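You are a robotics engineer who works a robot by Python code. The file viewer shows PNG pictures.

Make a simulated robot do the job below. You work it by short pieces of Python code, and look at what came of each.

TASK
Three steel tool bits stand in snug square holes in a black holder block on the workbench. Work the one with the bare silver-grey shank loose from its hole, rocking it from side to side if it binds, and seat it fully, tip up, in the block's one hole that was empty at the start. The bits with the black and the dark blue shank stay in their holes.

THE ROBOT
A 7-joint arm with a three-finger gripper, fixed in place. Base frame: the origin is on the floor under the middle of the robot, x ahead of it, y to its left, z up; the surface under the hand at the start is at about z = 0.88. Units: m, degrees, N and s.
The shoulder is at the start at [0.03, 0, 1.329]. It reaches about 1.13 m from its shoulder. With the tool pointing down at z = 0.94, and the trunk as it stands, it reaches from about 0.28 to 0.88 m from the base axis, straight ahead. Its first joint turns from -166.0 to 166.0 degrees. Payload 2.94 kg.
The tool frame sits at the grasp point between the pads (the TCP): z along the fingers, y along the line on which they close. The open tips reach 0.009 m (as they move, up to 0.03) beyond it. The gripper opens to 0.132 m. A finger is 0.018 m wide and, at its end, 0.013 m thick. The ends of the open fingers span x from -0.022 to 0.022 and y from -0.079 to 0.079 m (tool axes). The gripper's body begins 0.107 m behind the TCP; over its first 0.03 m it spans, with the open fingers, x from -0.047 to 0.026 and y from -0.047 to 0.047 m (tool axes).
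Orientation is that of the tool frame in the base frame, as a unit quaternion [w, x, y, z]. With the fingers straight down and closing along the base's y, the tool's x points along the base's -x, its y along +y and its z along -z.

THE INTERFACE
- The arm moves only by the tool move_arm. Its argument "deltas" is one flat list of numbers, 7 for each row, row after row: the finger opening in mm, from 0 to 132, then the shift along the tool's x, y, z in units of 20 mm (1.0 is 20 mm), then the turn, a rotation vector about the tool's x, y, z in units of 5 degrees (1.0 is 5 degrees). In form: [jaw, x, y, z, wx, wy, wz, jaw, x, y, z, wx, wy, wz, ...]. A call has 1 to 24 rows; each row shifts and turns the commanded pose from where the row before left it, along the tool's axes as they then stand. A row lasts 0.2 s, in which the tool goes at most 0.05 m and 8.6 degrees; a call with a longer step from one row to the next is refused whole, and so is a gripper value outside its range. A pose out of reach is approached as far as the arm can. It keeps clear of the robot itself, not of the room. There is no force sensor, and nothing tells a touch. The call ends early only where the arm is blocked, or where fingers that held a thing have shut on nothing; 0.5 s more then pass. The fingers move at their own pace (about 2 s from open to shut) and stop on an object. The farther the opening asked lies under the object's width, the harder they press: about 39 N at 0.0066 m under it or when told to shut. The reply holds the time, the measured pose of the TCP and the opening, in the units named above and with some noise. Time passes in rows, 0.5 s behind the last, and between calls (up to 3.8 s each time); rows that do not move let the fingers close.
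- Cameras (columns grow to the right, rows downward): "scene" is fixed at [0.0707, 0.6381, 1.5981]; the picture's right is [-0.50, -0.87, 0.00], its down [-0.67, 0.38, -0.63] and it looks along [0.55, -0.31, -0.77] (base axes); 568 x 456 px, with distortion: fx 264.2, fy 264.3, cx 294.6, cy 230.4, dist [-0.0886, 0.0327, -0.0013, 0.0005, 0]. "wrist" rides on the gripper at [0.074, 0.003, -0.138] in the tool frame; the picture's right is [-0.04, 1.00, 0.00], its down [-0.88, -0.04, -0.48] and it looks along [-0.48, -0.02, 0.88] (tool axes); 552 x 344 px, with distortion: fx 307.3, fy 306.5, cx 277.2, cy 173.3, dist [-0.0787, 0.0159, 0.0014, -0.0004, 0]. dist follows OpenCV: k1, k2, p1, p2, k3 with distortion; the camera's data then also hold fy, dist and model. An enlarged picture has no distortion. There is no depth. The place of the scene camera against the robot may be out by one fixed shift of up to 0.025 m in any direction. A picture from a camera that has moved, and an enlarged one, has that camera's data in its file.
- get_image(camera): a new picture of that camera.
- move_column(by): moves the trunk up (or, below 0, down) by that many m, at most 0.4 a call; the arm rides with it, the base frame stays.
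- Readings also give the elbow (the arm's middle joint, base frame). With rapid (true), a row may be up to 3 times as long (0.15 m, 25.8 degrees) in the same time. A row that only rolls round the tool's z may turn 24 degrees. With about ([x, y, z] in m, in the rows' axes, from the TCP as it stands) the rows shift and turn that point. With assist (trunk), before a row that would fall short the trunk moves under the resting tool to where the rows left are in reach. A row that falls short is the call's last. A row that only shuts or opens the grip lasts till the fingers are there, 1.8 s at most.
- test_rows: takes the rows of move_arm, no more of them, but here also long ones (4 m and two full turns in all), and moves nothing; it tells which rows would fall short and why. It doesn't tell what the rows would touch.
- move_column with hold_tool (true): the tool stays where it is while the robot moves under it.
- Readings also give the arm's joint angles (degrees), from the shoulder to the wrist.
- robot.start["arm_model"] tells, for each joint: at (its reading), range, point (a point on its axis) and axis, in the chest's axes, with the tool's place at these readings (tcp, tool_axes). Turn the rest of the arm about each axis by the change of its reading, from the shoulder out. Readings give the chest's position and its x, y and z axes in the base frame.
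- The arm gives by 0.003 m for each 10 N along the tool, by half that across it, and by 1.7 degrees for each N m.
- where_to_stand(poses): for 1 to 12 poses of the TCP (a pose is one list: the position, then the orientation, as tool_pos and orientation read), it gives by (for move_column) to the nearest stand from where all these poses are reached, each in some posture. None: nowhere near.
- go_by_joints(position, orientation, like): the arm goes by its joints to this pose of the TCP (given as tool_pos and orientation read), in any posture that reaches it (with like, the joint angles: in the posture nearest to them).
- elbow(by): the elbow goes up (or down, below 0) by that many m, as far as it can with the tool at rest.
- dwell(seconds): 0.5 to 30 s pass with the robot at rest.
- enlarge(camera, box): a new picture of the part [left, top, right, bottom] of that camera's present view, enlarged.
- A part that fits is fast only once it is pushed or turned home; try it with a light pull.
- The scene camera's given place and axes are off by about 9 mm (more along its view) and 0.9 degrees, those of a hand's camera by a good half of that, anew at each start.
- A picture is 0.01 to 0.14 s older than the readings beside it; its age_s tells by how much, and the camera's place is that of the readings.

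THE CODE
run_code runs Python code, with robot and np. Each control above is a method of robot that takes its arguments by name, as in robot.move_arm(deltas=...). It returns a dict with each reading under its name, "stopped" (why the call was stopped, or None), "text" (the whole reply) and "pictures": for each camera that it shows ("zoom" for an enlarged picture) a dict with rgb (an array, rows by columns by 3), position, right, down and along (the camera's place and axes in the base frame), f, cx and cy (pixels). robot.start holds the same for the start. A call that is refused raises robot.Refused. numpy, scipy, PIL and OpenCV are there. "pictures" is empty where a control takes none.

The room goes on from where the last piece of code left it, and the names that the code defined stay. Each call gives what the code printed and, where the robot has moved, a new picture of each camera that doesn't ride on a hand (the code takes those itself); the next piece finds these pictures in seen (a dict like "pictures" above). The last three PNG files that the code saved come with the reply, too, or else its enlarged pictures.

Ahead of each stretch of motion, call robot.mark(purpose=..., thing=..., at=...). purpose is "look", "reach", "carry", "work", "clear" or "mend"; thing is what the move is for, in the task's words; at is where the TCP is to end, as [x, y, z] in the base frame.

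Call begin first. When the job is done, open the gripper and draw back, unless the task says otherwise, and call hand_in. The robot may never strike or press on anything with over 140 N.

Request:
begin()

```text
The code runs in /workdir/runs/start0.
clock: 0.0
tool_pos: [0.5947, 0.2937, 1.1521]
orientation: [0.0, 0.0, 1.0, -0.001]
finger_gap: 0.1319
joint angles: [-27.5, 22.5, 26.4, 79.9, 0.0, 51.0, 27.4]
elbow: [0.2779, 0.1302, 1.6522]
trunk travel left (down, up): [-0.392, 0.148]
chest position: [0.007, 0.0056, 1.3278]
chest axes: [[1.0, 0.0, -0.0049], [0.0, 1.0, -0.0033], [0.0049, 0.0033, 1.0]]
at 0 s; pictures: scene
```

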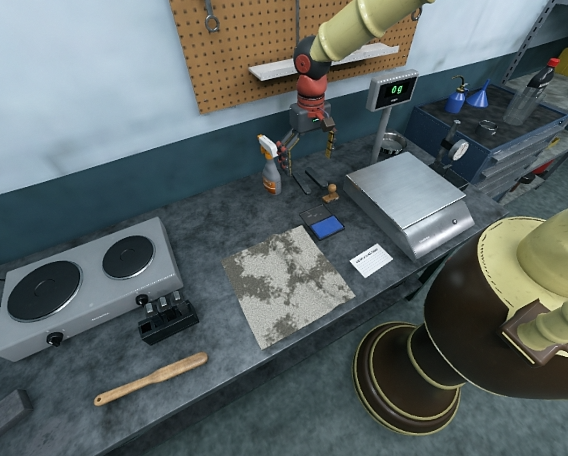

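```python
import json
print({k:v for k,v in robot.start.items() if k not in('pictures',)})
from PIL import Image
r=robot.enlarge(camera='scene',box=[120,275,215,355])
z=r['pictures']['zoom']; print({k:v for k,v in z.items() if k!='rgb'}, z['rgb'].shape)
Image.fromarray(z['rgb']).save('z0.png'); Z0=z
r=robot.get_image(camera='wrist'); w=r['pictures']['wrist']; Image.fromarray(w['rgb']).save('w0.png');print({k:v for k,v in w.items() if k!='rgb'})
```

```text
{'stopped': None, 'text': 'clock: 0.0\ntool_pos: [0.5947, 0.2937, 1.1521]\norientation: [0.0, 0.0, 1.0, -0.001]\nfinger_gap: 0.1319\njoint angles: [-27.5, 22.5, 26.4, 79.9, 0.0, 51.0, 27.4]\nelbow: [0.2779, 0.1302, 1.6522]\ntrunk travel left (down, up): [-0.392, 0.148]\nchest position: [0.007, 0.0056, 1.3278]\nchest axes: [[1.0, 0.0, -0.0049], [0.0, 1.0, -0.0033], [0.0049, 0.0033, 1.0]]', 'clock': 0.0, 'tool_pos': [0.5947, 0.2937, 1.1521], 'orientation': [0.0, 0.0, 1.0, -0.001], 'finger_gap': 0.1319, 'joint angles': [-27.5, 22.5, 26.4, 79.9, 0.0, 51.0, 27.4], 'elbow': [0.2779, 0.1302, 1.6522], 'trunk travel left (down, up)': [-0.392, 0.148], 'chest position': [0.007, 0.0056, 1.3278], 'chest axes': [[1.0, 0.0, -0.0049], [0.0, 1.0, -0.0033], [0.0049, 0.0033, 1.0]], 'arm_model': {'at': [-27.45, 22.5, 26.37, 79.91, 0.01, 50.97, 27.44], 'range': [[-164.0, 164.0], [-84.0, 118.0], [-26.0, 95.0], [2.0, 147.0], [-164.0, 164.0], [-115.0, 115.0], [-172.0, 172.0]], 'point': [[0.0244, -0.0038, -0.1768], [0.0235, -0.0043, 0.0012], [0.0985, 0.0344, 0.2083], [0.2716, 0.1243, 0.3252], [0.3863, 0.1839, 0.2756], [0.5814, 0.2854, 0.101], [0.582, 0.2858, 0.031]], 'axis': [[0.0049, 0.0033, -1.0], [-0.461, 0.8874, 0.0006], [-0.461, 0.8874, 0.0006], [-0.461, 0.8874, 0.0006], [0.6948, 0.3614, -0.6218], [-0.4609, 0.8875, 0.0008], [0.0087, 0.0054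, -0.9999]], 'slides': [False, False, False, False, False, False, False], 'tcp': [0.5837, 0.2868, -0.1669], 'tool_axes': [[-1.0, 0.0, -0.0087], [0.0, 1.0, 0.0054], [0.0087, 0.0054, -0.9999]]}}
{'position': array([0.0707, 0.6381, 1.5981]), 'right': array([-0.4971, -0.8677,  0.    ]), 'down': array([-0.6719,  0.3849, -0.6328]), 'along': array([ 0.549 , -0.3145, -0.7744]), 'f': 1388.6, 'cx': 978.2, 'cy': -237.1, 'age_s': 0.057} (453, 568, 3)
{'position': array([0.5216, 0.2978, 1.2886]), 'right': array([ 4.300e-02,  9.991e-01, -6.000e-04]), 'down': array([ 0.8796, -0.0376,  0.4741]), 'along': array([ 0.4737, -0.0209, -0.8805]), 'f': 307.3, 'cx': 277.2, 'cy': 173.3, 'fy': 306.5, 'dist': array([-0.0787,  0.0159,  0.0014, -0.0004,  0.    ]), 'model': 'radial', 'age_s': 0.025}
at 0 s; pictures: z0.png, w0.png
```

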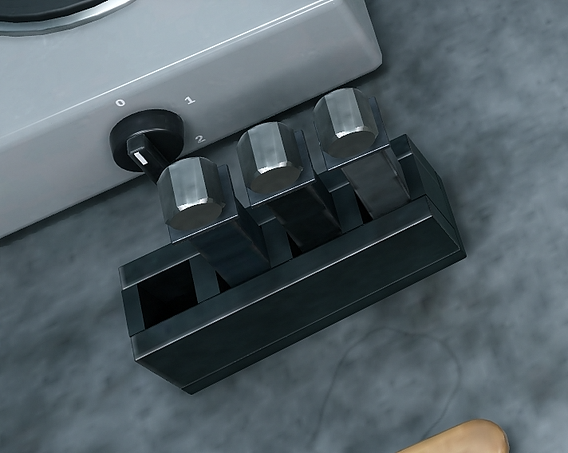

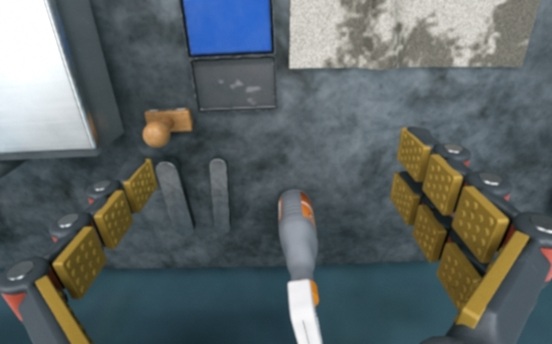

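```python
import cv2
from scipy.spatial.transform import Rotation as Rot
def ray(p,u,v):
    if 'dist' in p and p['dist'] is not None:
        K=np.array([[p['f'],0,p['cx']],[0,p.get('fy',p['f']),p['cy']],[0,0,1]])
        x,y=cv2.undistortPoints(np.array([[[u,v]]],float),K,np.array(p['dist'],float)).ravel()
    else:
        x=(u-p['cx'])/p['f'];y=(v-p['cy'])/p['f']
    d=np.array(p['right'])*x+np.array(p['down'])*y+np.array(p['along'])
    return np.array(p['position']),d/np.linalg.norm(d)
def onz(p,u,v,z):
    o,d=ray(p,u,v);return o+d*(z-o[2])/d[2]
def proj(p,P):
    P=np.atleast_2d(P)-np.array(p['position'])
    C=np.stack([P@p['right'],P@p['down'],P@p['along']],1)
    K=np.array([[p['f'],0,p['cx']],[0,p.get('fy',p['f']),p['cy']],[0,0,1]])
    return cv2.projectPoints(C,np.zeros(3),np.zeros(3),K,np.array(p.get('dist',np.zeros(5)),float))[0].reshape(-1,2)
np.set_printoptions(precision=4,suppress=True)
for n,(u,v) in dict(bl=(191,394),br=(467,256)).items(): print(n,onz(Z0,u,v,0.88))
for zz in (0.92,0.93,0.94):
  for n,(u,v) in dict(tl=(135,360),tr=(432,214),fl=(119,266),fr=(407,134)).items(): print(zz,n,onz(Z0,u,v,zz))
Image.fromarray(Z0['rgb']).resize((1420,1132),Image.LANCZOS).point(lambda x:int(255*(x/255)**0.6)).save('z0b.png')
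r=robot.enlarge(camera='scene',box=[160,282,205,322]);Z1=r['pictures']['zoom']
Image.fromarray(Z1['rgb']).save('z1.png')
r=robot.enlarge(camera='scene',box=[0,180,300,420]);Z2=r['pictures']['zoom']
Image.fromarray(Z2['rgb']).save('z2.png')
```

```text
bl [0.426  0.8763 0.88  ]
br [0.4253 0.7399 0.88  ]
0.92 tl [0.4348 0.883  0.92  ]
0.92 tr [0.4348 0.7432 0.92  ]
0.92 fl [0.485  0.8826 0.92  ]
0.92 fr [0.4832 0.7425 0.92  ]
0.93 tl [0.4294 0.8794 0.93  ]
0.93 tr [0.4295 0.7416 0.93  ]
0.93 fl [0.4788 0.879  0.93  ]
0.93 fr [0.4771 0.741  0.93  ]
0.94 tl [0.4241 0.8757 0.94  ]
0.94 tr [0.4241 0.7401 0.94  ]
0.94 fl [0.4727 0.8754 0.94  ]
0.94 fr [0.471  0.7394 0.94  ]
at 0 s; pictures: z0b.png, z1.png, z2.png
```

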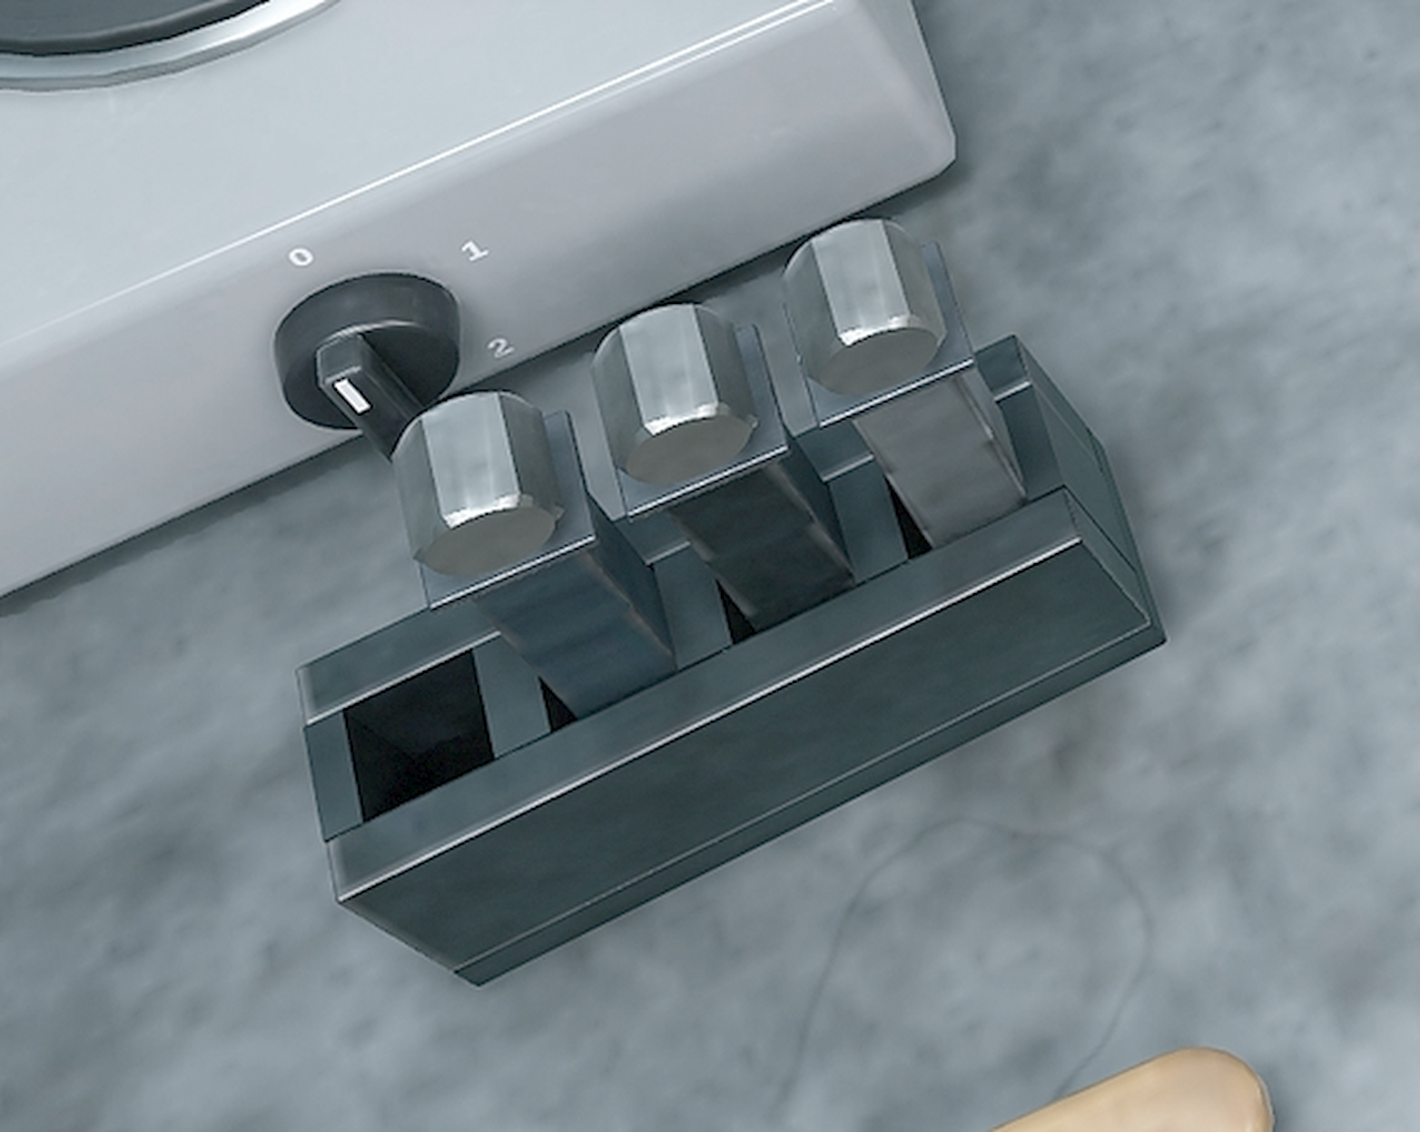

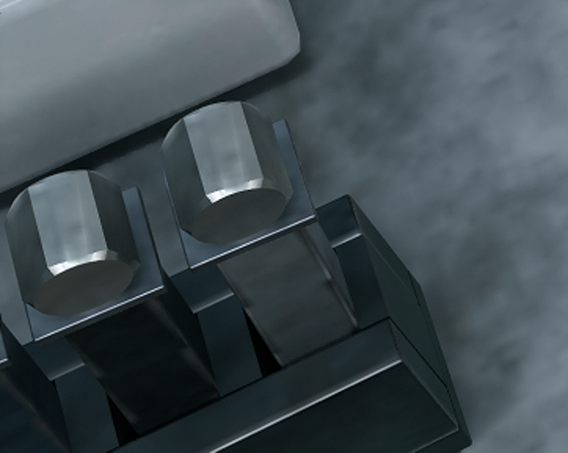

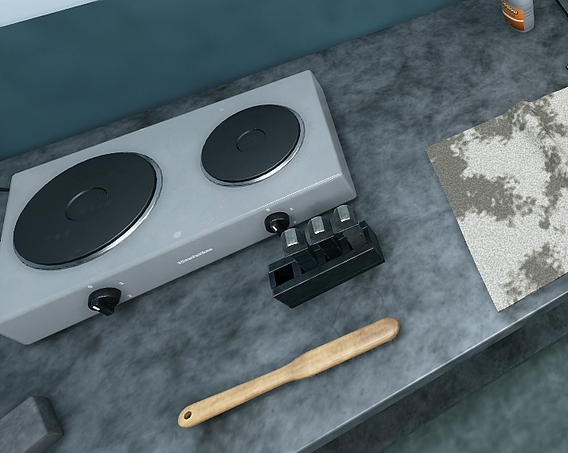

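```python
def B(u,v): return ((u+0.5)/2.5-0.5,(v+0.5)/2.5-0.5)
def onx(p,u,v,x):
    o,d=ray(p,u,v);return o+d*(x-o[0])/d[0]
zt=0.9375
pts=dict(fo1=(337,902),fo2=(1083,540),fi1=(326,842),fi2=(1064,487),bo1=(297,667),bo2=(1015,336),bi1=(306,724),bi2=(1030,385),
 h1=(345,710),h2=(473,650),h3=(495,760),h4=(362,822),g1=(552,732),s1l=(580,718),s1r=(678,668),g2=(733,645),s2l=(757,632),s2r=(853,584),g3=(910,560),s3l=(931,548),s3r=(1027,503))
for k,v in pts.items(): print(k,onz(Z0,*B(*v),zt))
for zz in (0.97,0.98,0.99):
  for k,v in dict(c1l=(430,608),c1r=(595,538),c1b=(567,411),c2l=(629,518),c2r=(788,449),c2b=(757,325),c3l=(820,427),c3r=(975,361),c3b=(938,242)).items(): print(zz,k,onz(Z0,*B(*v),zz))
r=robot.enlarge(camera='scene',box=[132,305,172,345]);Z3=r['pictures']['zoom']
Image.fromarray(Z3['rgb']).point(lambda x:int(255*(x/255)**0.45)).resize((900,900),Image.LANCZOS).save('z1.png')
```

```text
fo1 [0.4253 0.8769 0.9375]
fo2 [0.4244 0.7403 0.9375]
fi1 [0.4375 0.8769 0.9375]
fi2 [0.4367 0.7406 0.9375]
bo1 [0.4741 0.8765 0.9375]
bo2 [0.4728 0.7404 0.9375]
bi1 [0.462  0.8767 0.9375]
bi2 [0.461  0.7406 0.9375]
h1 [0.4611 0.8699 0.9375]
h2 [0.4609 0.847  0.9375]
h3 [0.4374 0.8472 0.9375]
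h4 [0.4379 0.8706 0.9375]
g1 [0.4375 0.837  0.9375]
s1l [0.4376 0.8319 0.9375]
s1r [0.438  0.8139 0.9375]
g2 [0.4373 0.8038 0.9375]
s2l [0.4376 0.7993 0.9375]
s2r [0.4378 0.7812 0.9375]
g3 [0.4371 0.7704 0.9375]
s3l [0.4375 0.7663 0.9375]
s3r [0.4371 0.7477 0.9375]
0.97 c1l [0.4536 0.8421 0.97  ]
0.97 c1r [0.4521 0.8133 0.97  ]
0.97 c1b [0.4801 0.8129 0.97  ]
0.97 c2l [0.4529 0.8071 0.97  ]
0.97 c2r [0.4518 0.7784 0.97  ]
0.97 c2b [0.4799 0.7778 0.97  ]
0.97 c3l [0.4532 0.7722 0.97  ]
0.97 c3r [0.4518 0.7434 0.97  ]
0.97 c3b [0.4799 0.7432 0.97  ]
0.98 c1l [0.4475 0.8388 0.98  ]
0.98 c1r [0.4461 0.8105 0.98  ]
0.98 c1b [0.4736 0.8101 0.98  ]
0.98 c2l [0.4468 0.8044 0.98  ]
0.98 c2r [0.4457 0.7762 0.98  ]
0.98 c2b [0.4734 0.7756 0.98  ]
0.98 c3l [0.4471 0.77   0.98  ]
0.98 c3r [0.4457 0.7417 0.98  ]
0.98 c3b [0.4734 0.7415 0.98  ]
0.99 c1l [0.4414 0.8356 0.99  ]
0.99 c1r [0.44   0.8077 0.99  ]
0.99 c1b [0.4671 0.8074 0.99  ]
0.99 c2l [0.4408 0.8017 0.99  ]
0.99 c2r [0.4396 0.774  0.99  ]
0.99 c2b [0.4669 0.7733 0.99  ]
0.99 c3l [0.441  0.7679 0.99  ]
0.99 c3r [0.4396 0.74   0.99  ]
0.99 c3b [0.4669 0.7398 0.99  ]
at 0 s; pictures: z1.png
```

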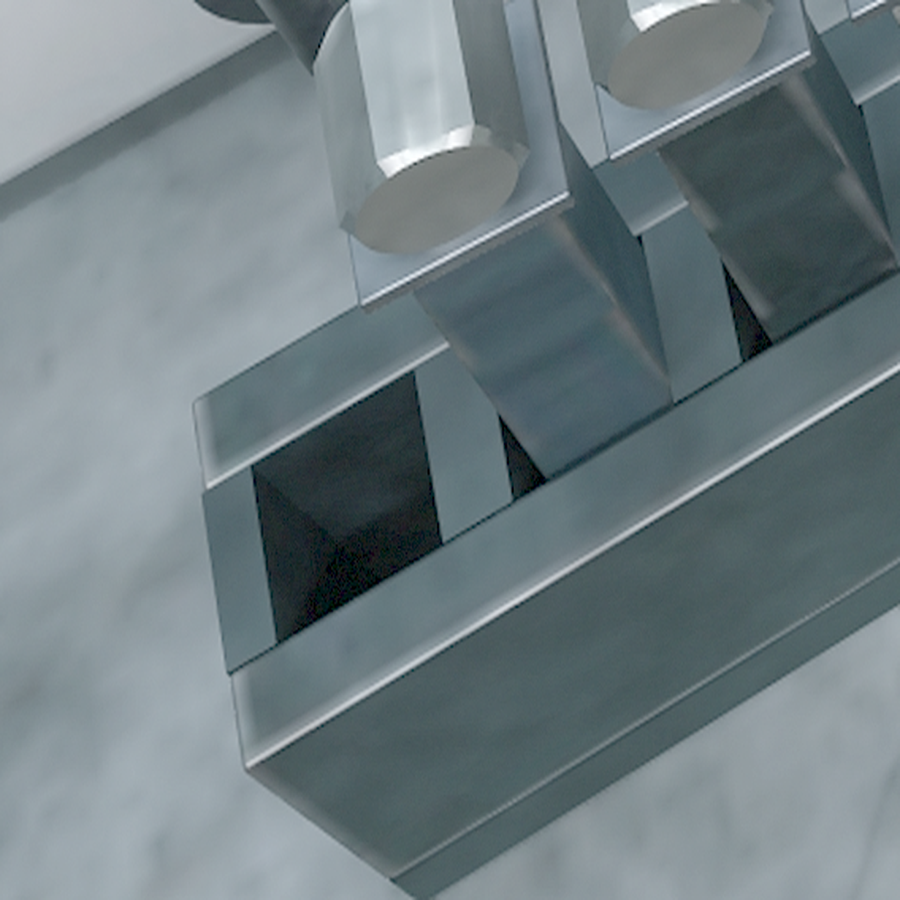

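```python
def q2R(q): return Rot.from_quat([q[1],q[2],q[3],q[0]]).as_matrix()
def R2q(R):
    q=Rot.from_matrix(R).as_quat(); return [float(q[3]),float(q[0]),float(q[1]),float(q[2])]
def Rg(th,yaw=0):
    t=np.radians(th); z=np.array([0,np.sin(t),-np.cos(t)]); y=np.array([-1.,0,0]); x=np.cross(y,z)
    return Rot.from_euler('z',yaw,degrees=True).as_matrix()@np.stack([x,y,z],1)
def rows_from(p0,R0,poses):
    out=[]
    for (j,p,R) in poses:
        d=R0.T@(np.array(p)-p0)/0.02; w=np.degrees(Rot.from_matrix(R0.T@R).as_rotvec())/5
        out+= [float(j)]+[float(a) for a in d]+[float(a) for a in w]; p0=np.array(p);R0=R
    return out
P=np.array(robot.start['tool_pos']);R=q2R(robot.start['orientation'])
for th in (20,24,28,32,36):
    G=Rg(th); h=np.array([0.449,0.759,1.007]); g=h-0.02*G[:,2]
    ps=[g-0.1*G[:,2],g,g+[0,0,0.145],g+[0,0.1,0.145],g+[0,0.1,0]]
    print(th,robot.where_to_stand(poses=[list(map(float,p))+R2q(G) for p in ps])['text'])
    print(robot.test_rows(deltas=rows_from(P,R,[(60,p,G) for p in ps]))['text'])
```

```text
20 by: None
would fall short: row 4 (row 4: the arm is stretched; short by 0.006 m and 0.0 degrees; the last pose is in reach with the trunk moved by -0.05 m; with assist the robot looks for a place from which the rows are in reach)
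24 by: None
every row is in reach
28 by: None
every row is in reach
32 by: None
every row is in reach
36 by: 0.0
every row is in reach
at 0 s; pictures: scene
```

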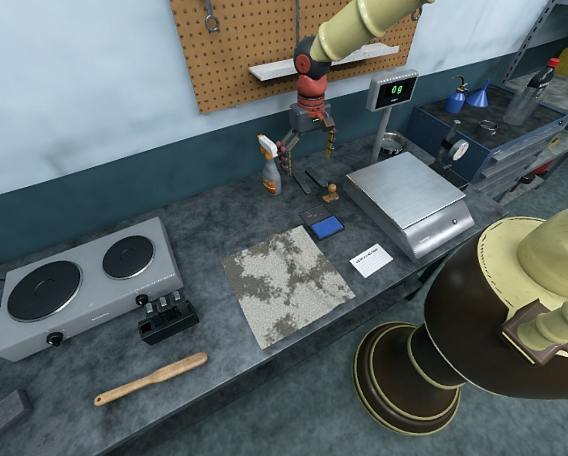

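```python
CP=np.array(robot.start['tool_pos']);CR=q2R(robot.start['orientation']);JAW=132
LOG=[]
def show(r):
    Rm=q2R(r['orientation'])
    print('t',r['clock'],'pos',r['tool_pos'],'err mm',np.round((np.array(r['tool_pos'])-CP)*1000,1),'roterr',np.round(np.degrees(Rot.from_matrix(Rm@CR.T).as_rotvec()),2),'gap',r['finger_gap'],'stopped',r['stopped'],'J',r['joint angles'])
def send(poses,**kw):
    global CP,CR,JAW
    r=robot.move_arm(deltas=rows_from(CP,CR,poses),**kw)
    JAW,CP,CR=poses[-1][0],np.array(poses[-1][1]),poses[-1][2]
    show(r);LOG.append(r);return r
def ease(n,a=0.3):
    t=(np.arange(n)+0.5)/n; v=np.minimum(1,np.minimum(t,1-t)/a); return np.cumsum(v)/v.sum()
def line(p1,R1,jaw,n,p0=None,R0=None):
    p0=CP if p0 is None else p0; R0=CR if R0 is None else R0
    w=Rot.from_matrix(R0.T@R1).as_rotvec()
    return [(jaw,p0+(np.array(p1)-p0)*s,R0@Rot.from_rotvec(w*s).as_matrix()) for s in ease(n)]
def gam(a,g=0.65): return (255*(a/255.)**g).astype(np.uint8)
def wpic(name=None,box=None,cam='wrist',sc=2,g=0.7):
    r=robot.get_image(camera=cam) if box is None else robot.enlarge(camera=cam,box=[int(b) for b in box])
    p=r['pictures'][cam if box is None else 'zoom']; p['tp']=np.array(r['tool_pos']) if 'tool_pos' in r else None; p['tq']=r.get('orientation')
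    if name:
        im=Image.fromarray(gam(p['rgb'],g)); im.resize((im.width*sc,im.height*sc),Image.LANCZOS).save(name)
    return p
G=Rg(25); h=np.array([0.449,0.759,1.007]); pre=h-0.125*G[:,2]
robot.mark(purpose='reach',thing='bit with the silver-grey shank',at=pre.tolist())
r=send(line(pre,G,50,17))
W1=wpic('w1.png')
print({k:v for k,v in W1.items() if k!='rgb'}); print(proj(W1,h))
```

```text
t 4.5 pos [0.4482, 0.705, 1.1222] err mm [-0.8 -1.2  1.9] roterr [0.24 0.24 0.05] gap 0.0501 stopped None J [-54.7, 36.2, 27.4, 60.9, 24.5, 36.7, -52.6]
{'position': array([0.4459, 0.5797, 1.2145]), 'right': array([-0.999 ,  0.0389,  0.0217]), 'down': array([0.0406, 0.5938, 0.8036]), 'along': array([ 0.0183,  0.8037, -0.5948]), 'f': 307.3, 'cx': 277.2, 'cy': 173.3, 'fy': 306.5, 'dist': array([-0.0787,  0.0159,  0.0014, -0.0004,  0.    ]), 'model': 'radial', 'age_s': 0.037, 'tp': None, 'tq': None}
[[276.4794 104.7344]]
at 5 s; pictures: scene, w1.png
```

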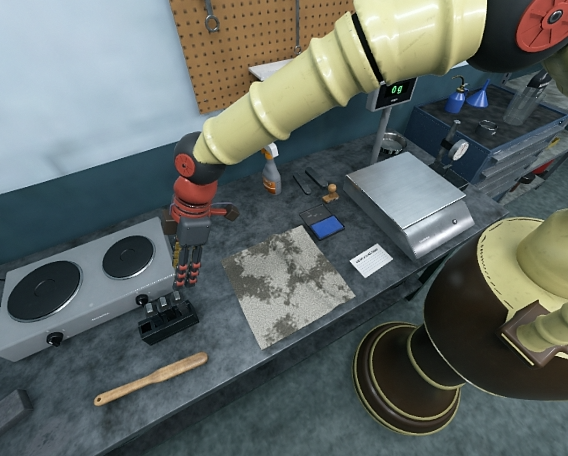

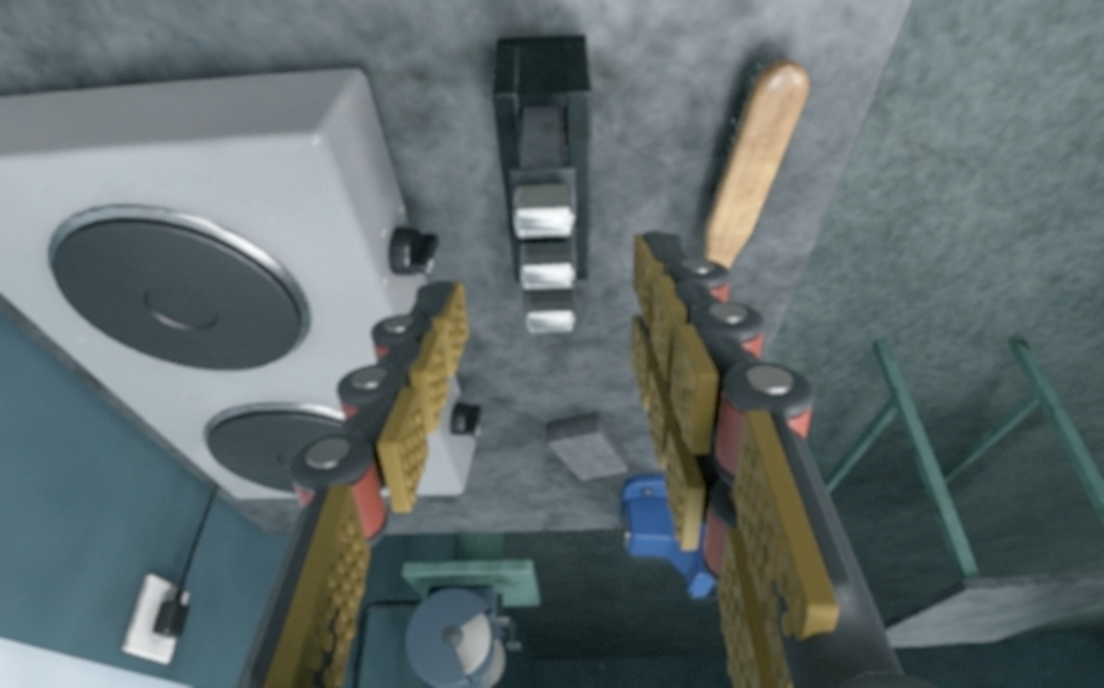

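```python
W1z=wpic('a.png',[225,10,320,105],sc=2,g=0.55)
W1y=wpic('b.png',[195,80,360,200],sc=2)
S1=wpic('c.png',[140,250,225,335],cam='scene',sc=2)
for p in (W1z,W1y,S1): print(p['rgb'].shape,p['f'],p['cx'],p['cy'],p['position'])
```

```text
(347, 552, 3) 1071.7 292.6 586.5 [0.4459 0.5797 1.2145]
(347, 552, 3) 874.5 274.9 270.0 [0.4459 0.5797 1.2145]
(453, 568, 3) 1339.3 869.8 -100.3 [0.0707 0.6381 1.5981]
at 5 s; pictures: a.png, b.png, c.png
```

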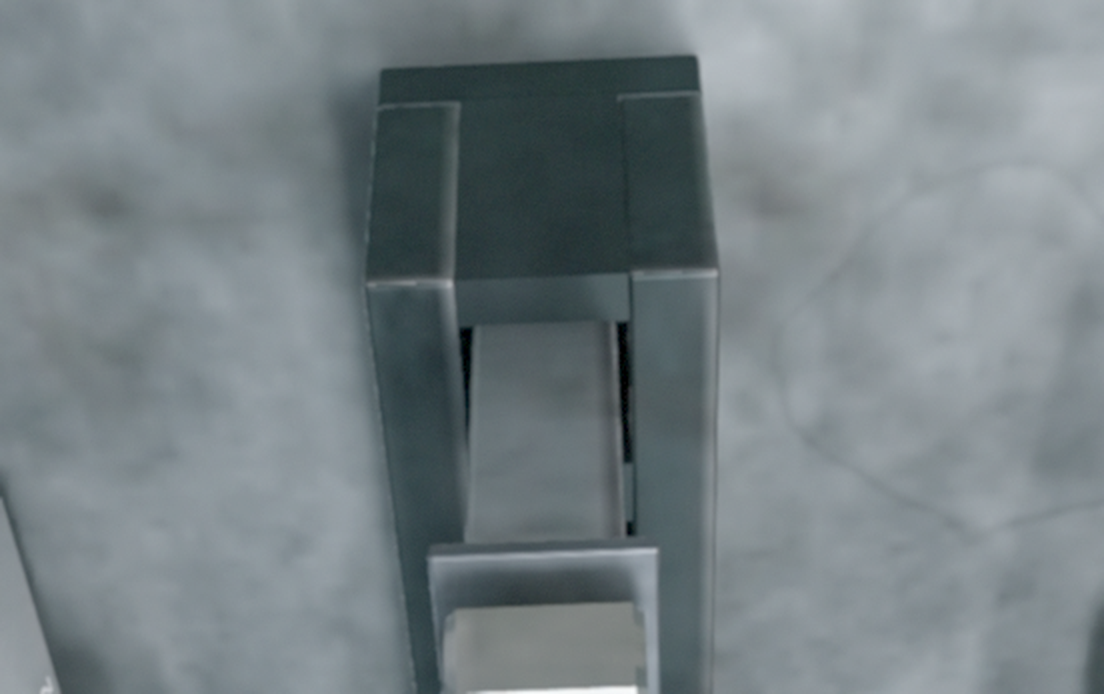

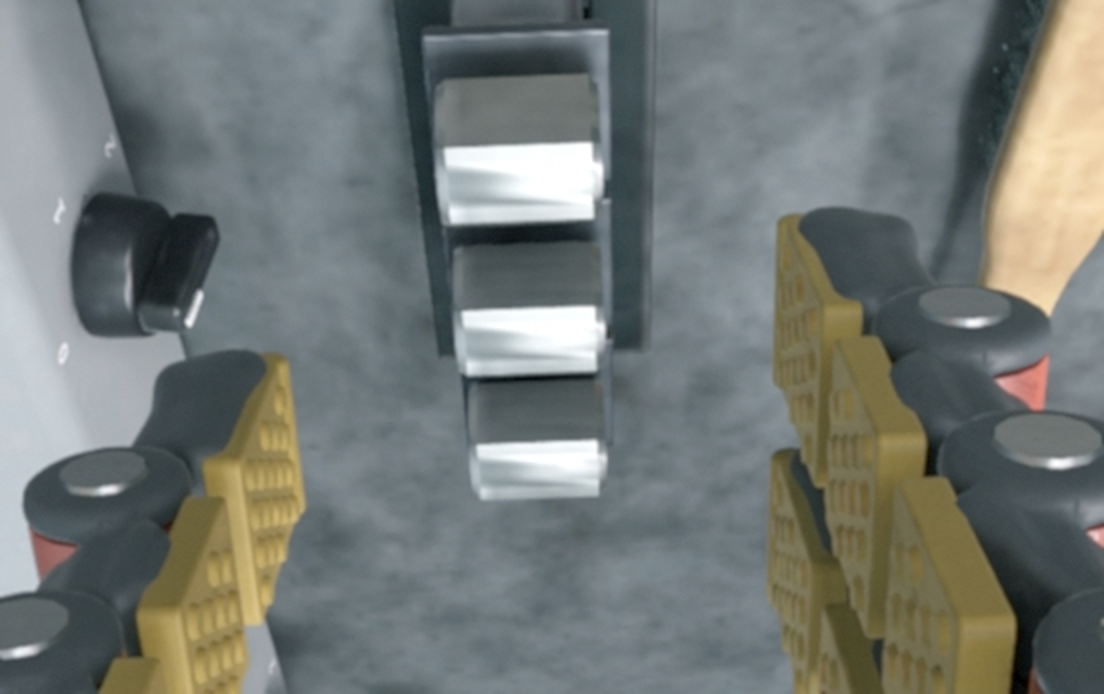

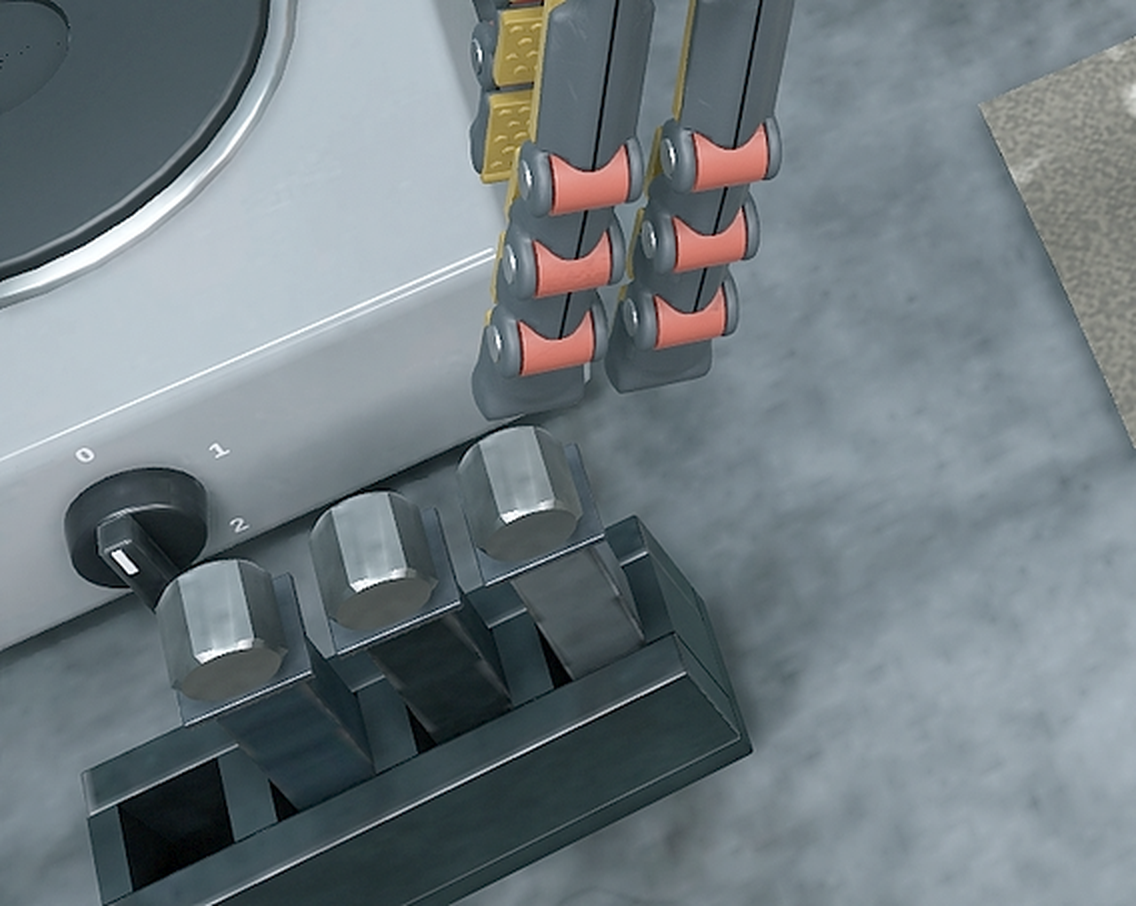

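```python
from scipy.optimize import least_squares
def H2(u,v): return ((u+0.5)/2-0.5,(v+0.5)/2-0.5)
T1=(np.array(LOG[0]['tool_pos']),q2R(LOG[0]['orientation']))
prior=dict(bx=(0.449,.05),by=(0.808,.05),yaw=(0,.1),z0=(0.88,.006),W=(.0485,.02),L=(.136,.02),H=(.057,.02),hole=(.0235,.01),pitch=(.0333,.01),cz=(.118,.03),cw=(.027,.01),tip=(.028,.004),fo=(.022,.0005),fi=(.004,.0005),fs=(.009,.0005))
for a in 'xyz':
    prior['s'+a]=(0,.013);prior['sr'+a]=(0,np.radians(.6));prior['w'+a]=(0,.003);prior['wr'+a]=(0,np.radians(.35))
def blk(m,x,y,z):
    c,s=np.cos(m['yaw']),np.sin(m['yaw']);return np.array([m['bx']+c*x-s*y,m['by']+s*x+c*y,m['z0']+z])
def corner(sx,sy,top): return lambda m: blk(m,sx*m['W']/2,sy*m['L']/2,top*m['H'])
def inner(sx,sy): return lambda m: blk(m,sx*m['hole']/2,sy*m['L']/2,m['H'])
def holec(i,sx,sy): return lambda m: blk(m,sx*m['hole']/2,(i-1.5)*m['pitch']+sy*m['hole']/2,m['H'])
def collar(i,sx,sy): return lambda m: blk(m,sx*m['cw']/2,(i-1.5)*m['pitch']+sy*m['cw']/2,m['cz'])
def tipf(T,key,sg,y): return lambda m: T[0]+T[1]@np.array([sg*m[key],y,m['tip']])
def corr(p,m,T):
    q=dict(p)
    if T is None:
        Rr=Rot.from_rotvec([m['srx'],m['sry'],m['srz']]).as_matrix(); d=np.array([m['sx'],m['sy'],m['sz']])
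    else:
        Rr=Rot.from_rotvec(T[1]@np.array([m['wrx'],m['wry'],m['wrz']])).as_matrix(); d=T[1]@np.array([m['wx'],m['wy'],m['wz']])
    q['position']=np.array(p['position'])+d
    for k in('right','down','along'): q[k]=Rr@np.array(p[k])
    return q
OBS=[]
for f,uv in [(corner(-1,1,1),(337,902)),(corner(-1,-1,1),(1083,540)),(inner(-1,1),(326,842)),(inner(-1,-1),(1064,487)),(corner(1,1,1),(297,667)),(corner(1,-1,1),(1015,336)),(corner(-1,1,0),(478,987)),(corner(-1,-1,0),(1168,641)),
 (holec(3,1,1),(345,710)),(holec(3,1,-1),(473,650)),(holec(3,-1,-1),(495,760)),(holec(3,-1,1),(362,822)),(holec(2,-1,1),(552,732)),(holec(1,-1,1),(733,645)),(holec(0,-1,1),(910,560)),
 (collar(2,-1,1),(430,608)),(collar(2,-1,-1),(595,538)),(collar(2,1,-1),(567,411)),(collar(1,-1,1),(629,518)),(collar(1,-1,-1),(788,449)),(collar(1,1,-1),(757,325)),(collar(0,-1,1),(820,427)),(collar(0,-1,-1),(975,361)),(collar(0,1,-1),(938,242))]:
    OBS.append((Z0,None,f,B(*uv),1.))
for f,uv in [(corner(1,-1,0),(381,69)),(corner(-1,-1,0),(697,55)),(corner(1,-1,1),(366,283)),(corner(-1,-1,1),(720,270)),(inner(1,-1),(455,279)),(inner(-1,-1),(630,273)),(holec(0,1,-1),(458,326)),(holec(0,-1,-1),(631,321)),(collar(0,1,-1),(428,556)),(collar(0,-1,-1),(659,548))]:
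    OBS.append((W1z,T1,f,H2(*uv),1.))
for f,uv in [(collar(0,1,-1),(423,38)),(collar(0,-1,-1),(609,31)),(corner(1,1,1),(438,356)),(corner(-1,1,1),(645,351))]:
    OBS.append((W1y,T1,f,H2(*uv),1.))
for f,uv in [(tipf(T1,'fs',1,-.025),(288,353)),(tipf(T1,'fs',-1,-.025),(305,512)),(tipf(T1,'fo',1,.025),(778,215)),(tipf(T1,'fi',1,.025),(774,380)),(tipf(T1,'fi',-1,.025),(771,452)),(tipf(T1,'fo',-1,.025),(768,592))]:
    OBS.append((W1y,T1,f,H2(*uv),2.))
def fit(verbose=True):
    keys=list(prior)
    def res(x):
        m=dict(zip(keys,x)); e=[(proj(corr(p,m,T),f(m))[0]-uv)/s for p,T,f,uv,s in OBS]
        return np.concatenate(e+[[(m[k]-prior[k][0])/prior[k][1] for k in keys]])
    s=least_squares(res,[prior[k][0] for k in keys],x_scale=[prior[k][1] for k in keys])
    sd=np.sqrt(np.diag(np.linalg.inv(s.jac.T@s.jac)))
    m=dict(zip(keys,s.x))
    print(' '.join(f'{k}={m[k]*1000:.1f}±{d*1000:.1f}' for k,d in zip(keys,sd)))
    if verbose: print(np.round(s.fun[:2*len(OBS)],1))
    return m
M=fit()
print([blk(M,0,(i-1.5)*M['pitch'],M['cz']) for i in range(4)])
```

```text
bx=450.5±0.5 by=805.7±3.4 yaw=0.7±4.8 z0=886.1±4.9 W=47.7±0.7 L=133.8±2.0 H=57.8±1.0 hole=23.7±0.4 pitch=32.9±0.5 cz=112.4±1.8 cw=27.7±0.4 tip=29.6±2.4 fo=21.7±0.3 fi=4.1±0.3 fs=9.1±0.3 sx=-21.3±6.8 srx=-51.1±2.7 wx=2.5±0.8 wrx=1.3±2.7 sy=42.7±3.2 sry=-35.8±5.0 wy=1.9±0.7 wry=-2.2±3.3 sz=-8.2±6.5 srz=-23.5±5.1 wz=-0.9±2.3 wrz=-9.7±4.0
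[ 1.6 -3.2  2.2 -3.9  1.4 -2.7  2.5 -3.  -0.2  0.5  1.2 -0.6 -3.8  6.4
 -2.2  5.  -1.9 -0.9  1.3 -2.3  2.6 -2.9  0.4 -1.1  1.1 -2.   2.5 -2.6
  2.9 -2.8 -1.7  4.  -0.1  0.7 -2.2  0.6 -1.3  2.9  0.   0.4 -2.5  1.
 -0.9  3.7 -0.4  1.2 -2.1  1.5  0.9  0.9  0.   1.7 -0.   0.4 -1.4  0.2
 -0.4  0.7 -0.7  0.4 -0.2 -3.8 -0.9 -4.5  1.5  1.2 -0.3  1.1  0.5  0.3
  0.3  0.5 -0.1  1.1  1.   0.1 -0.1 -0.6  0.1 -1.   0.1  0.3 -0.1  0.2
  0.2  0.1 -0.1  1. ]
[array([0.4505, 0.7563, 0.9986]), array([0.4505, 0.7893, 0.9986]), array([0.4505, 0.8222, 0.9986]), array([0.4505, 0.8551, 0.9986])]
at 5 s; pictures: none, as the robot has not moved
```

```python
for i in range(3):
    prior[f'ox{i}']=(0,.004);prior[f'oy{i}']=(0,.004)
def collar(i,sx,sy): return lambda m: blk(m,sx*m['cw']/2+m[f'ox{i}'],(i-1.5)*m['pitch']+sy*m['cw']/2+m[f'oy{i}'],m['cz'])
def rep(k,f): o=OBS[k];OBS[k]=(o[0],o[1],f,o[3],o[4])
k=15
for i in (2,1,0):
    for s in ((-1,1),(-1,-1),(1,-1)): rep(k,collar(i,*s));k+=1
rep(32,collar(0,1,-1));rep(33,collar(0,-1,-1));rep(34,collar(0,1,-1));rep(35,collar(0,-1,-1))
M=fit()
print([collar(i,0,0)(M) for i in range(3)])
```

```text
bx=450.6±0.7 by=811.7±3.5 yaw=-9.0±4.8 z0=882.6±4.9 W=48.5±0.7 L=137.5±2.1 H=57.9±1.0 hole=23.7±0.4 pitch=33.5±0.5 cz=119.1±2.0 cw=27.3±0.4 tip=29.4±2.4 fo=21.7±0.3 fi=4.1±0.3 fs=9.2±0.3 sx=2.6±6.6 srx=3.2±4.4 wx=4.3±0.8 wrx=0.3±3.5 sy=-0.1±4.1 sry=5.3±5.4 wy=2.3±0.8 wry=-13.9±3.5 sz=8.7±6.8 srz=0.2±5.3 wz=0.2±2.3 wrz=-1.9±4.1 ox0=0.4±0.3 oy0=-6.7±0.5 ox1=-0.0±0.5 oy1=-6.6±0.5 ox2=0.2±0.5 oy2=-6.5±0.5
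[-0.3 -0.2 -0.4  0.2 -0.1 -0.7  0.3 -0.2 -0.2  0.9  0.7 -0.2 -0.8  0.5
 -0.3  1.4 -0.4 -0.3  0.7 -0.8  0.9 -0.7  0.8 -0.  -0.1  0.1  0.2  0.1
 -0.2  0.3  1.   1.6 -0.3 -0.4 -0.9 -1.2  0.9  1.1 -0.  -0.4 -1.1 -0.7
  0.8  1.3 -0.6 -0.4 -0.8 -1.1 -0.  -0.3  0.1  0.5  0.2  0.3 -0.6  0.1
  0.7  0.6 -0.7  0.3  1.1 -0.8 -0.9 -1.5  0.9  0.3 -0.8  0.1  0.1 -0.5
 -0.1 -0.4 -0.4  1.5  0.3  0.4 -0.4 -0.   0.2 -0.4 -0.1  0.  -0.1 -0.1
  0.3 -0.3  0.3  0.6]
[array([0.4504, 0.7548, 1.0017]), array([0.4503, 0.7883, 1.0017]), array([0.4508, 0.822 , 1.0017])]
at 5 s; pictures: none, as the robot has not moved
```

```python
def draw(p,T,segs,name,sc=3,g=0.55,crop=None,m=None):
    m=m or M
    im=cv2.resize(gam(p['rgb'],g),None,fx=sc,fy=sc,interpolation=cv2.INTER_CUBIC).copy()
    q=corr(p,m,T)
    for a,b,c in segs:
        uv=(proj(q,np.array([a,b]))+0.5)*sc-0.5
        cv2.line(im,tuple(int(round(v*16)) for v in uv[0]),tuple(int(round(v*16)) for v in uv[1]),c,1,cv2.LINE_AA,4)
    if crop: im=im[crop[1]:crop[3],crop[0]:crop[2]]
    Image.fromarray(im).save(name)
segs=[]
for i in range(3):
    c=collar(i,0,0)(M); b=blk(M,0,(i-1.5)*M['pitch']-0.002,M['H'])
    for sx,sy in((-1,1),(-1,-1),(1,-1)):
        d=np.array([sx,sy,0])*0.0098
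        segs.append((c+d,b+d,(255,0,0)))
a=holec(3,1,1)(M);segs.append((a,a-[0,0,.03],(0,255,0)))
draw(Z0,None,segs,'a.png',crop=(300,200,1450,1200))
draw(W1z,T1,segs,'b.png',sc=2)
```

```text
at 5 s; pictures: a.png, b.png
```

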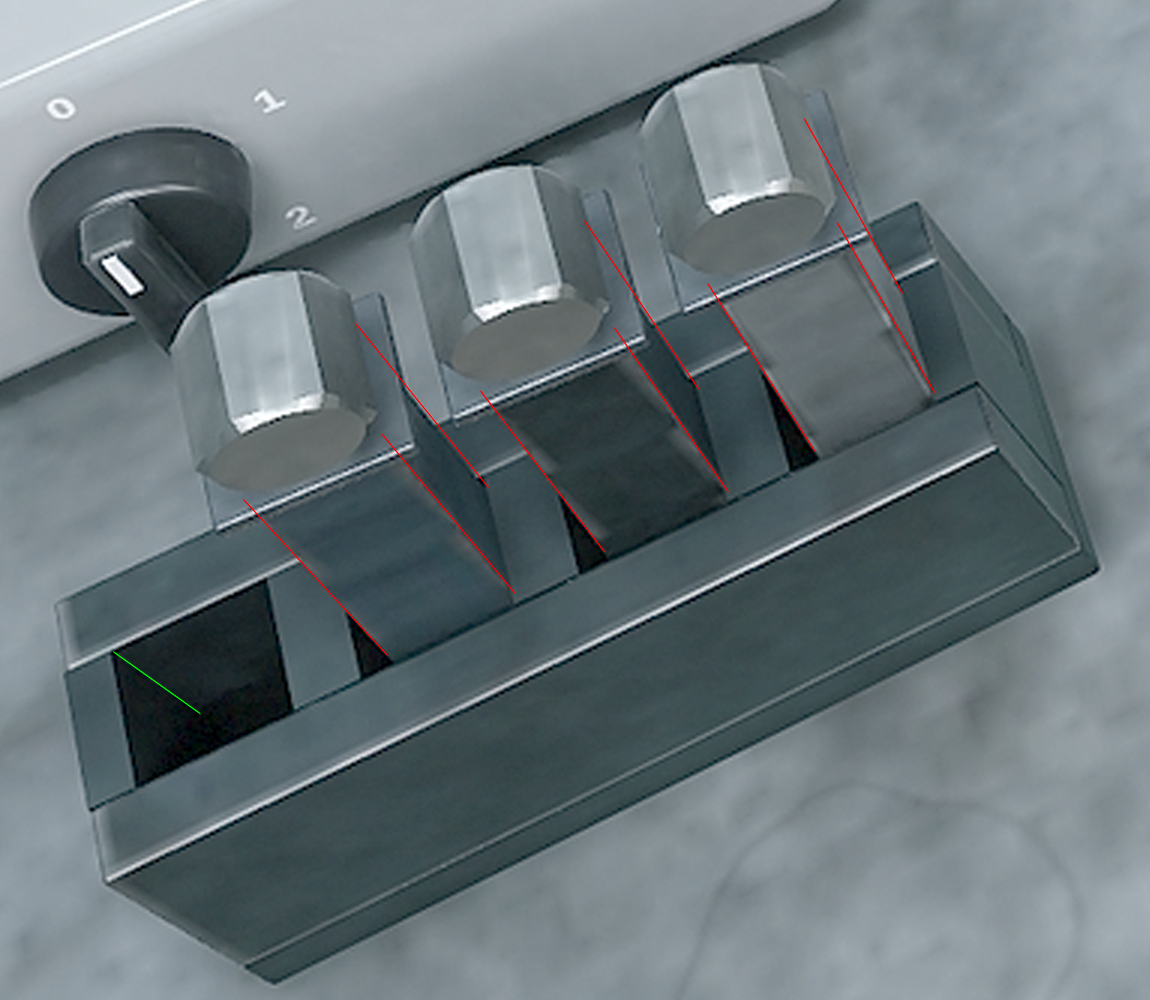

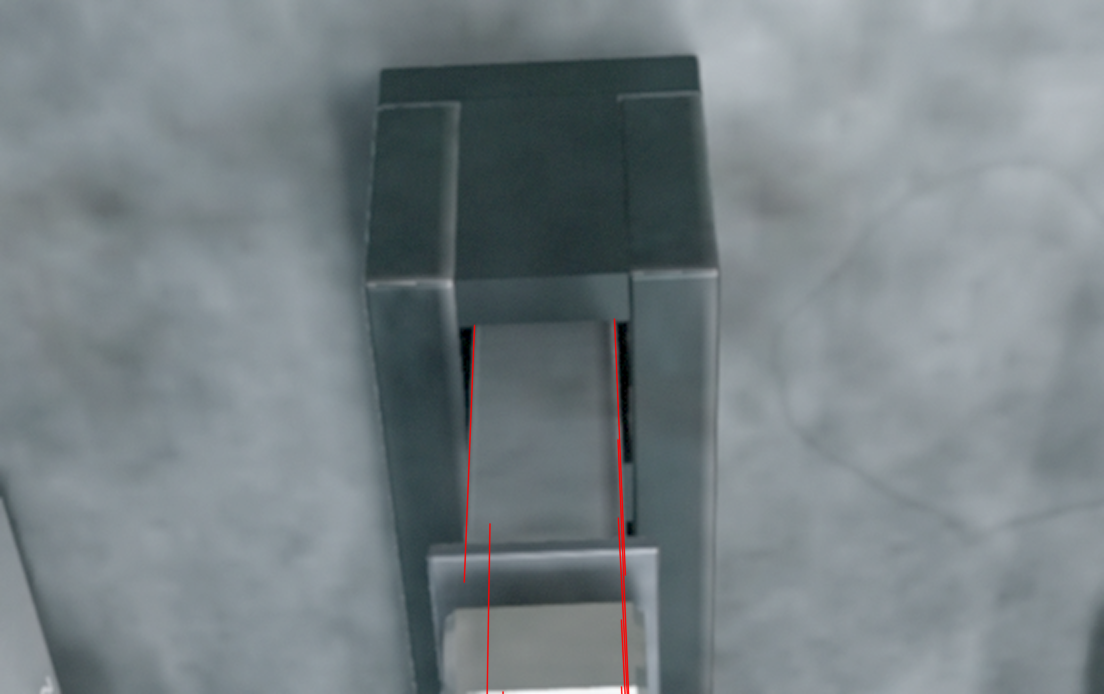

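```python
def bitR(m,i):
    ax=np.array([m[f'ox{i}'],m[f'oy{i}'],m['cz']-0.033]);ax/=np.linalg.norm(ax)
    w=np.cross([0,0,1],ax);return Rot.from_euler('z',m['yaw']).as_matrix()@Rot.from_rotvec(w).as_matrix()
def collar(i,sx,sy): return lambda m: blk(m,m[f'ox{i}'],(i-1.5)*m['pitch']+m[f'oy{i}'],m['cz'])+bitR(m,i)@np.array([sx,sy,0])*m['cw']/2
k=15
for i in (2,1,0):
    for s in ((-1,1),(-1,-1),(1,-1)): rep(k,collar(i,*s));k+=1
rep(32,collar(0,1,-1));rep(33,collar(0,-1,-1));rep(34,collar(0,1,-1));rep(35,collar(0,-1,-1))
prior['tip']=(.029,.0015)
M=fit()
C0=collar(0,0,0)(M);print(C0)
G=Rg(30,np.degrees(M['yaw']))
grasp=C0-0.002*G[:,0]+(0.007-0.030)*G[:,2]
pre2=grasp-0.042*G[:,2];print(grasp,pre2)
robot.mark(purpose='reach',thing='bit with the silver-grey shank',at=grasp.tolist())
r=send(line(pre2,G,44,6))
T2=(np.array(r['tool_pos']),q2R(r['orientation']))
W2=wpic('w.png')
W2y=wpic('b.png',[200,70,350,200],sc=2)
S2=wpic('c.png',[130,270,215,350],cam='scene',sc=2)
```

```text
bx=450.6±0.7 by=811.7±3.5 yaw=-8.5±4.8 z0=882.7±4.8 W=48.5±0.7 L=137.5±2.0 H=58.0±1.0 hole=23.7±0.4 pitch=33.5±0.5 cz=120.0±2.0 cw=27.4±0.4 tip=29.2±1.3 fo=21.7±0.3 fi=4.1±0.3 fs=9.2±0.3 sx=5.2±6.6 srx=1.9±4.3 wx=4.4±0.8 wrx=0.3±3.6 sy=1.1±4.0 sry=9.6±5.5 wy=2.3±0.8 wry=-14.2±3.5 sz=10.9±6.4 srz=-1.0±5.3 wz=0.2±1.6 wrz=-2.2±4.1 ox0=0.3±0.3 oy0=-6.6±0.5 ox1=-0.0±0.5 oy1=-6.7±0.5 ox2=0.2±0.5 oy2=-6.5±0.5
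[-0.1  0.  -0.2  0.1  0.  -0.5  0.4 -0.3 -0.3  1.   0.5 -0.3 -0.8  0.3
 -0.5  1.  -0.5 -0.2  0.7 -0.7  1.  -0.6  0.9  0.1 -0.   0.2  0.3  0.1
 -0.1  0.3 -0.2  0.4  0.4  0.1 -0.4 -0.7 -0.1 -0.1  0.6  0.2 -0.7 -0.2
 -0.3  0.  -0.2  0.2 -0.5 -0.5 -0.  -0.5  0.1  0.4  0.1  0.4 -0.5  0.2
  0.7  0.7 -0.7  0.4  1.1 -0.8 -0.9 -1.5  1.   0.1 -0.7  0.2  0.1 -0.6
 -0.1 -0.3 -0.4  1.5  0.4  0.4 -0.4 -0.   0.2 -0.4 -0.1  0.1 -0.  -0.1
  0.3 -0.2  0.2  0.6]
[0.4504 0.7549 1.0027]
[0.4504 0.7451 1.0236] [0.4502 0.7241 1.06  ]
t 6.3 pos [0.4488, 0.7242, 1.0608] err mm [-1.4  0.1  0.8] roterr [-0.    0.13  0.02] gap 0.0442 stopped None J [-54.7, 39.8, 31.9, 57.8, 35.7, 29.5, -63.1]
at 6 s; pictures: scene, w.png, b.png, c.png
```

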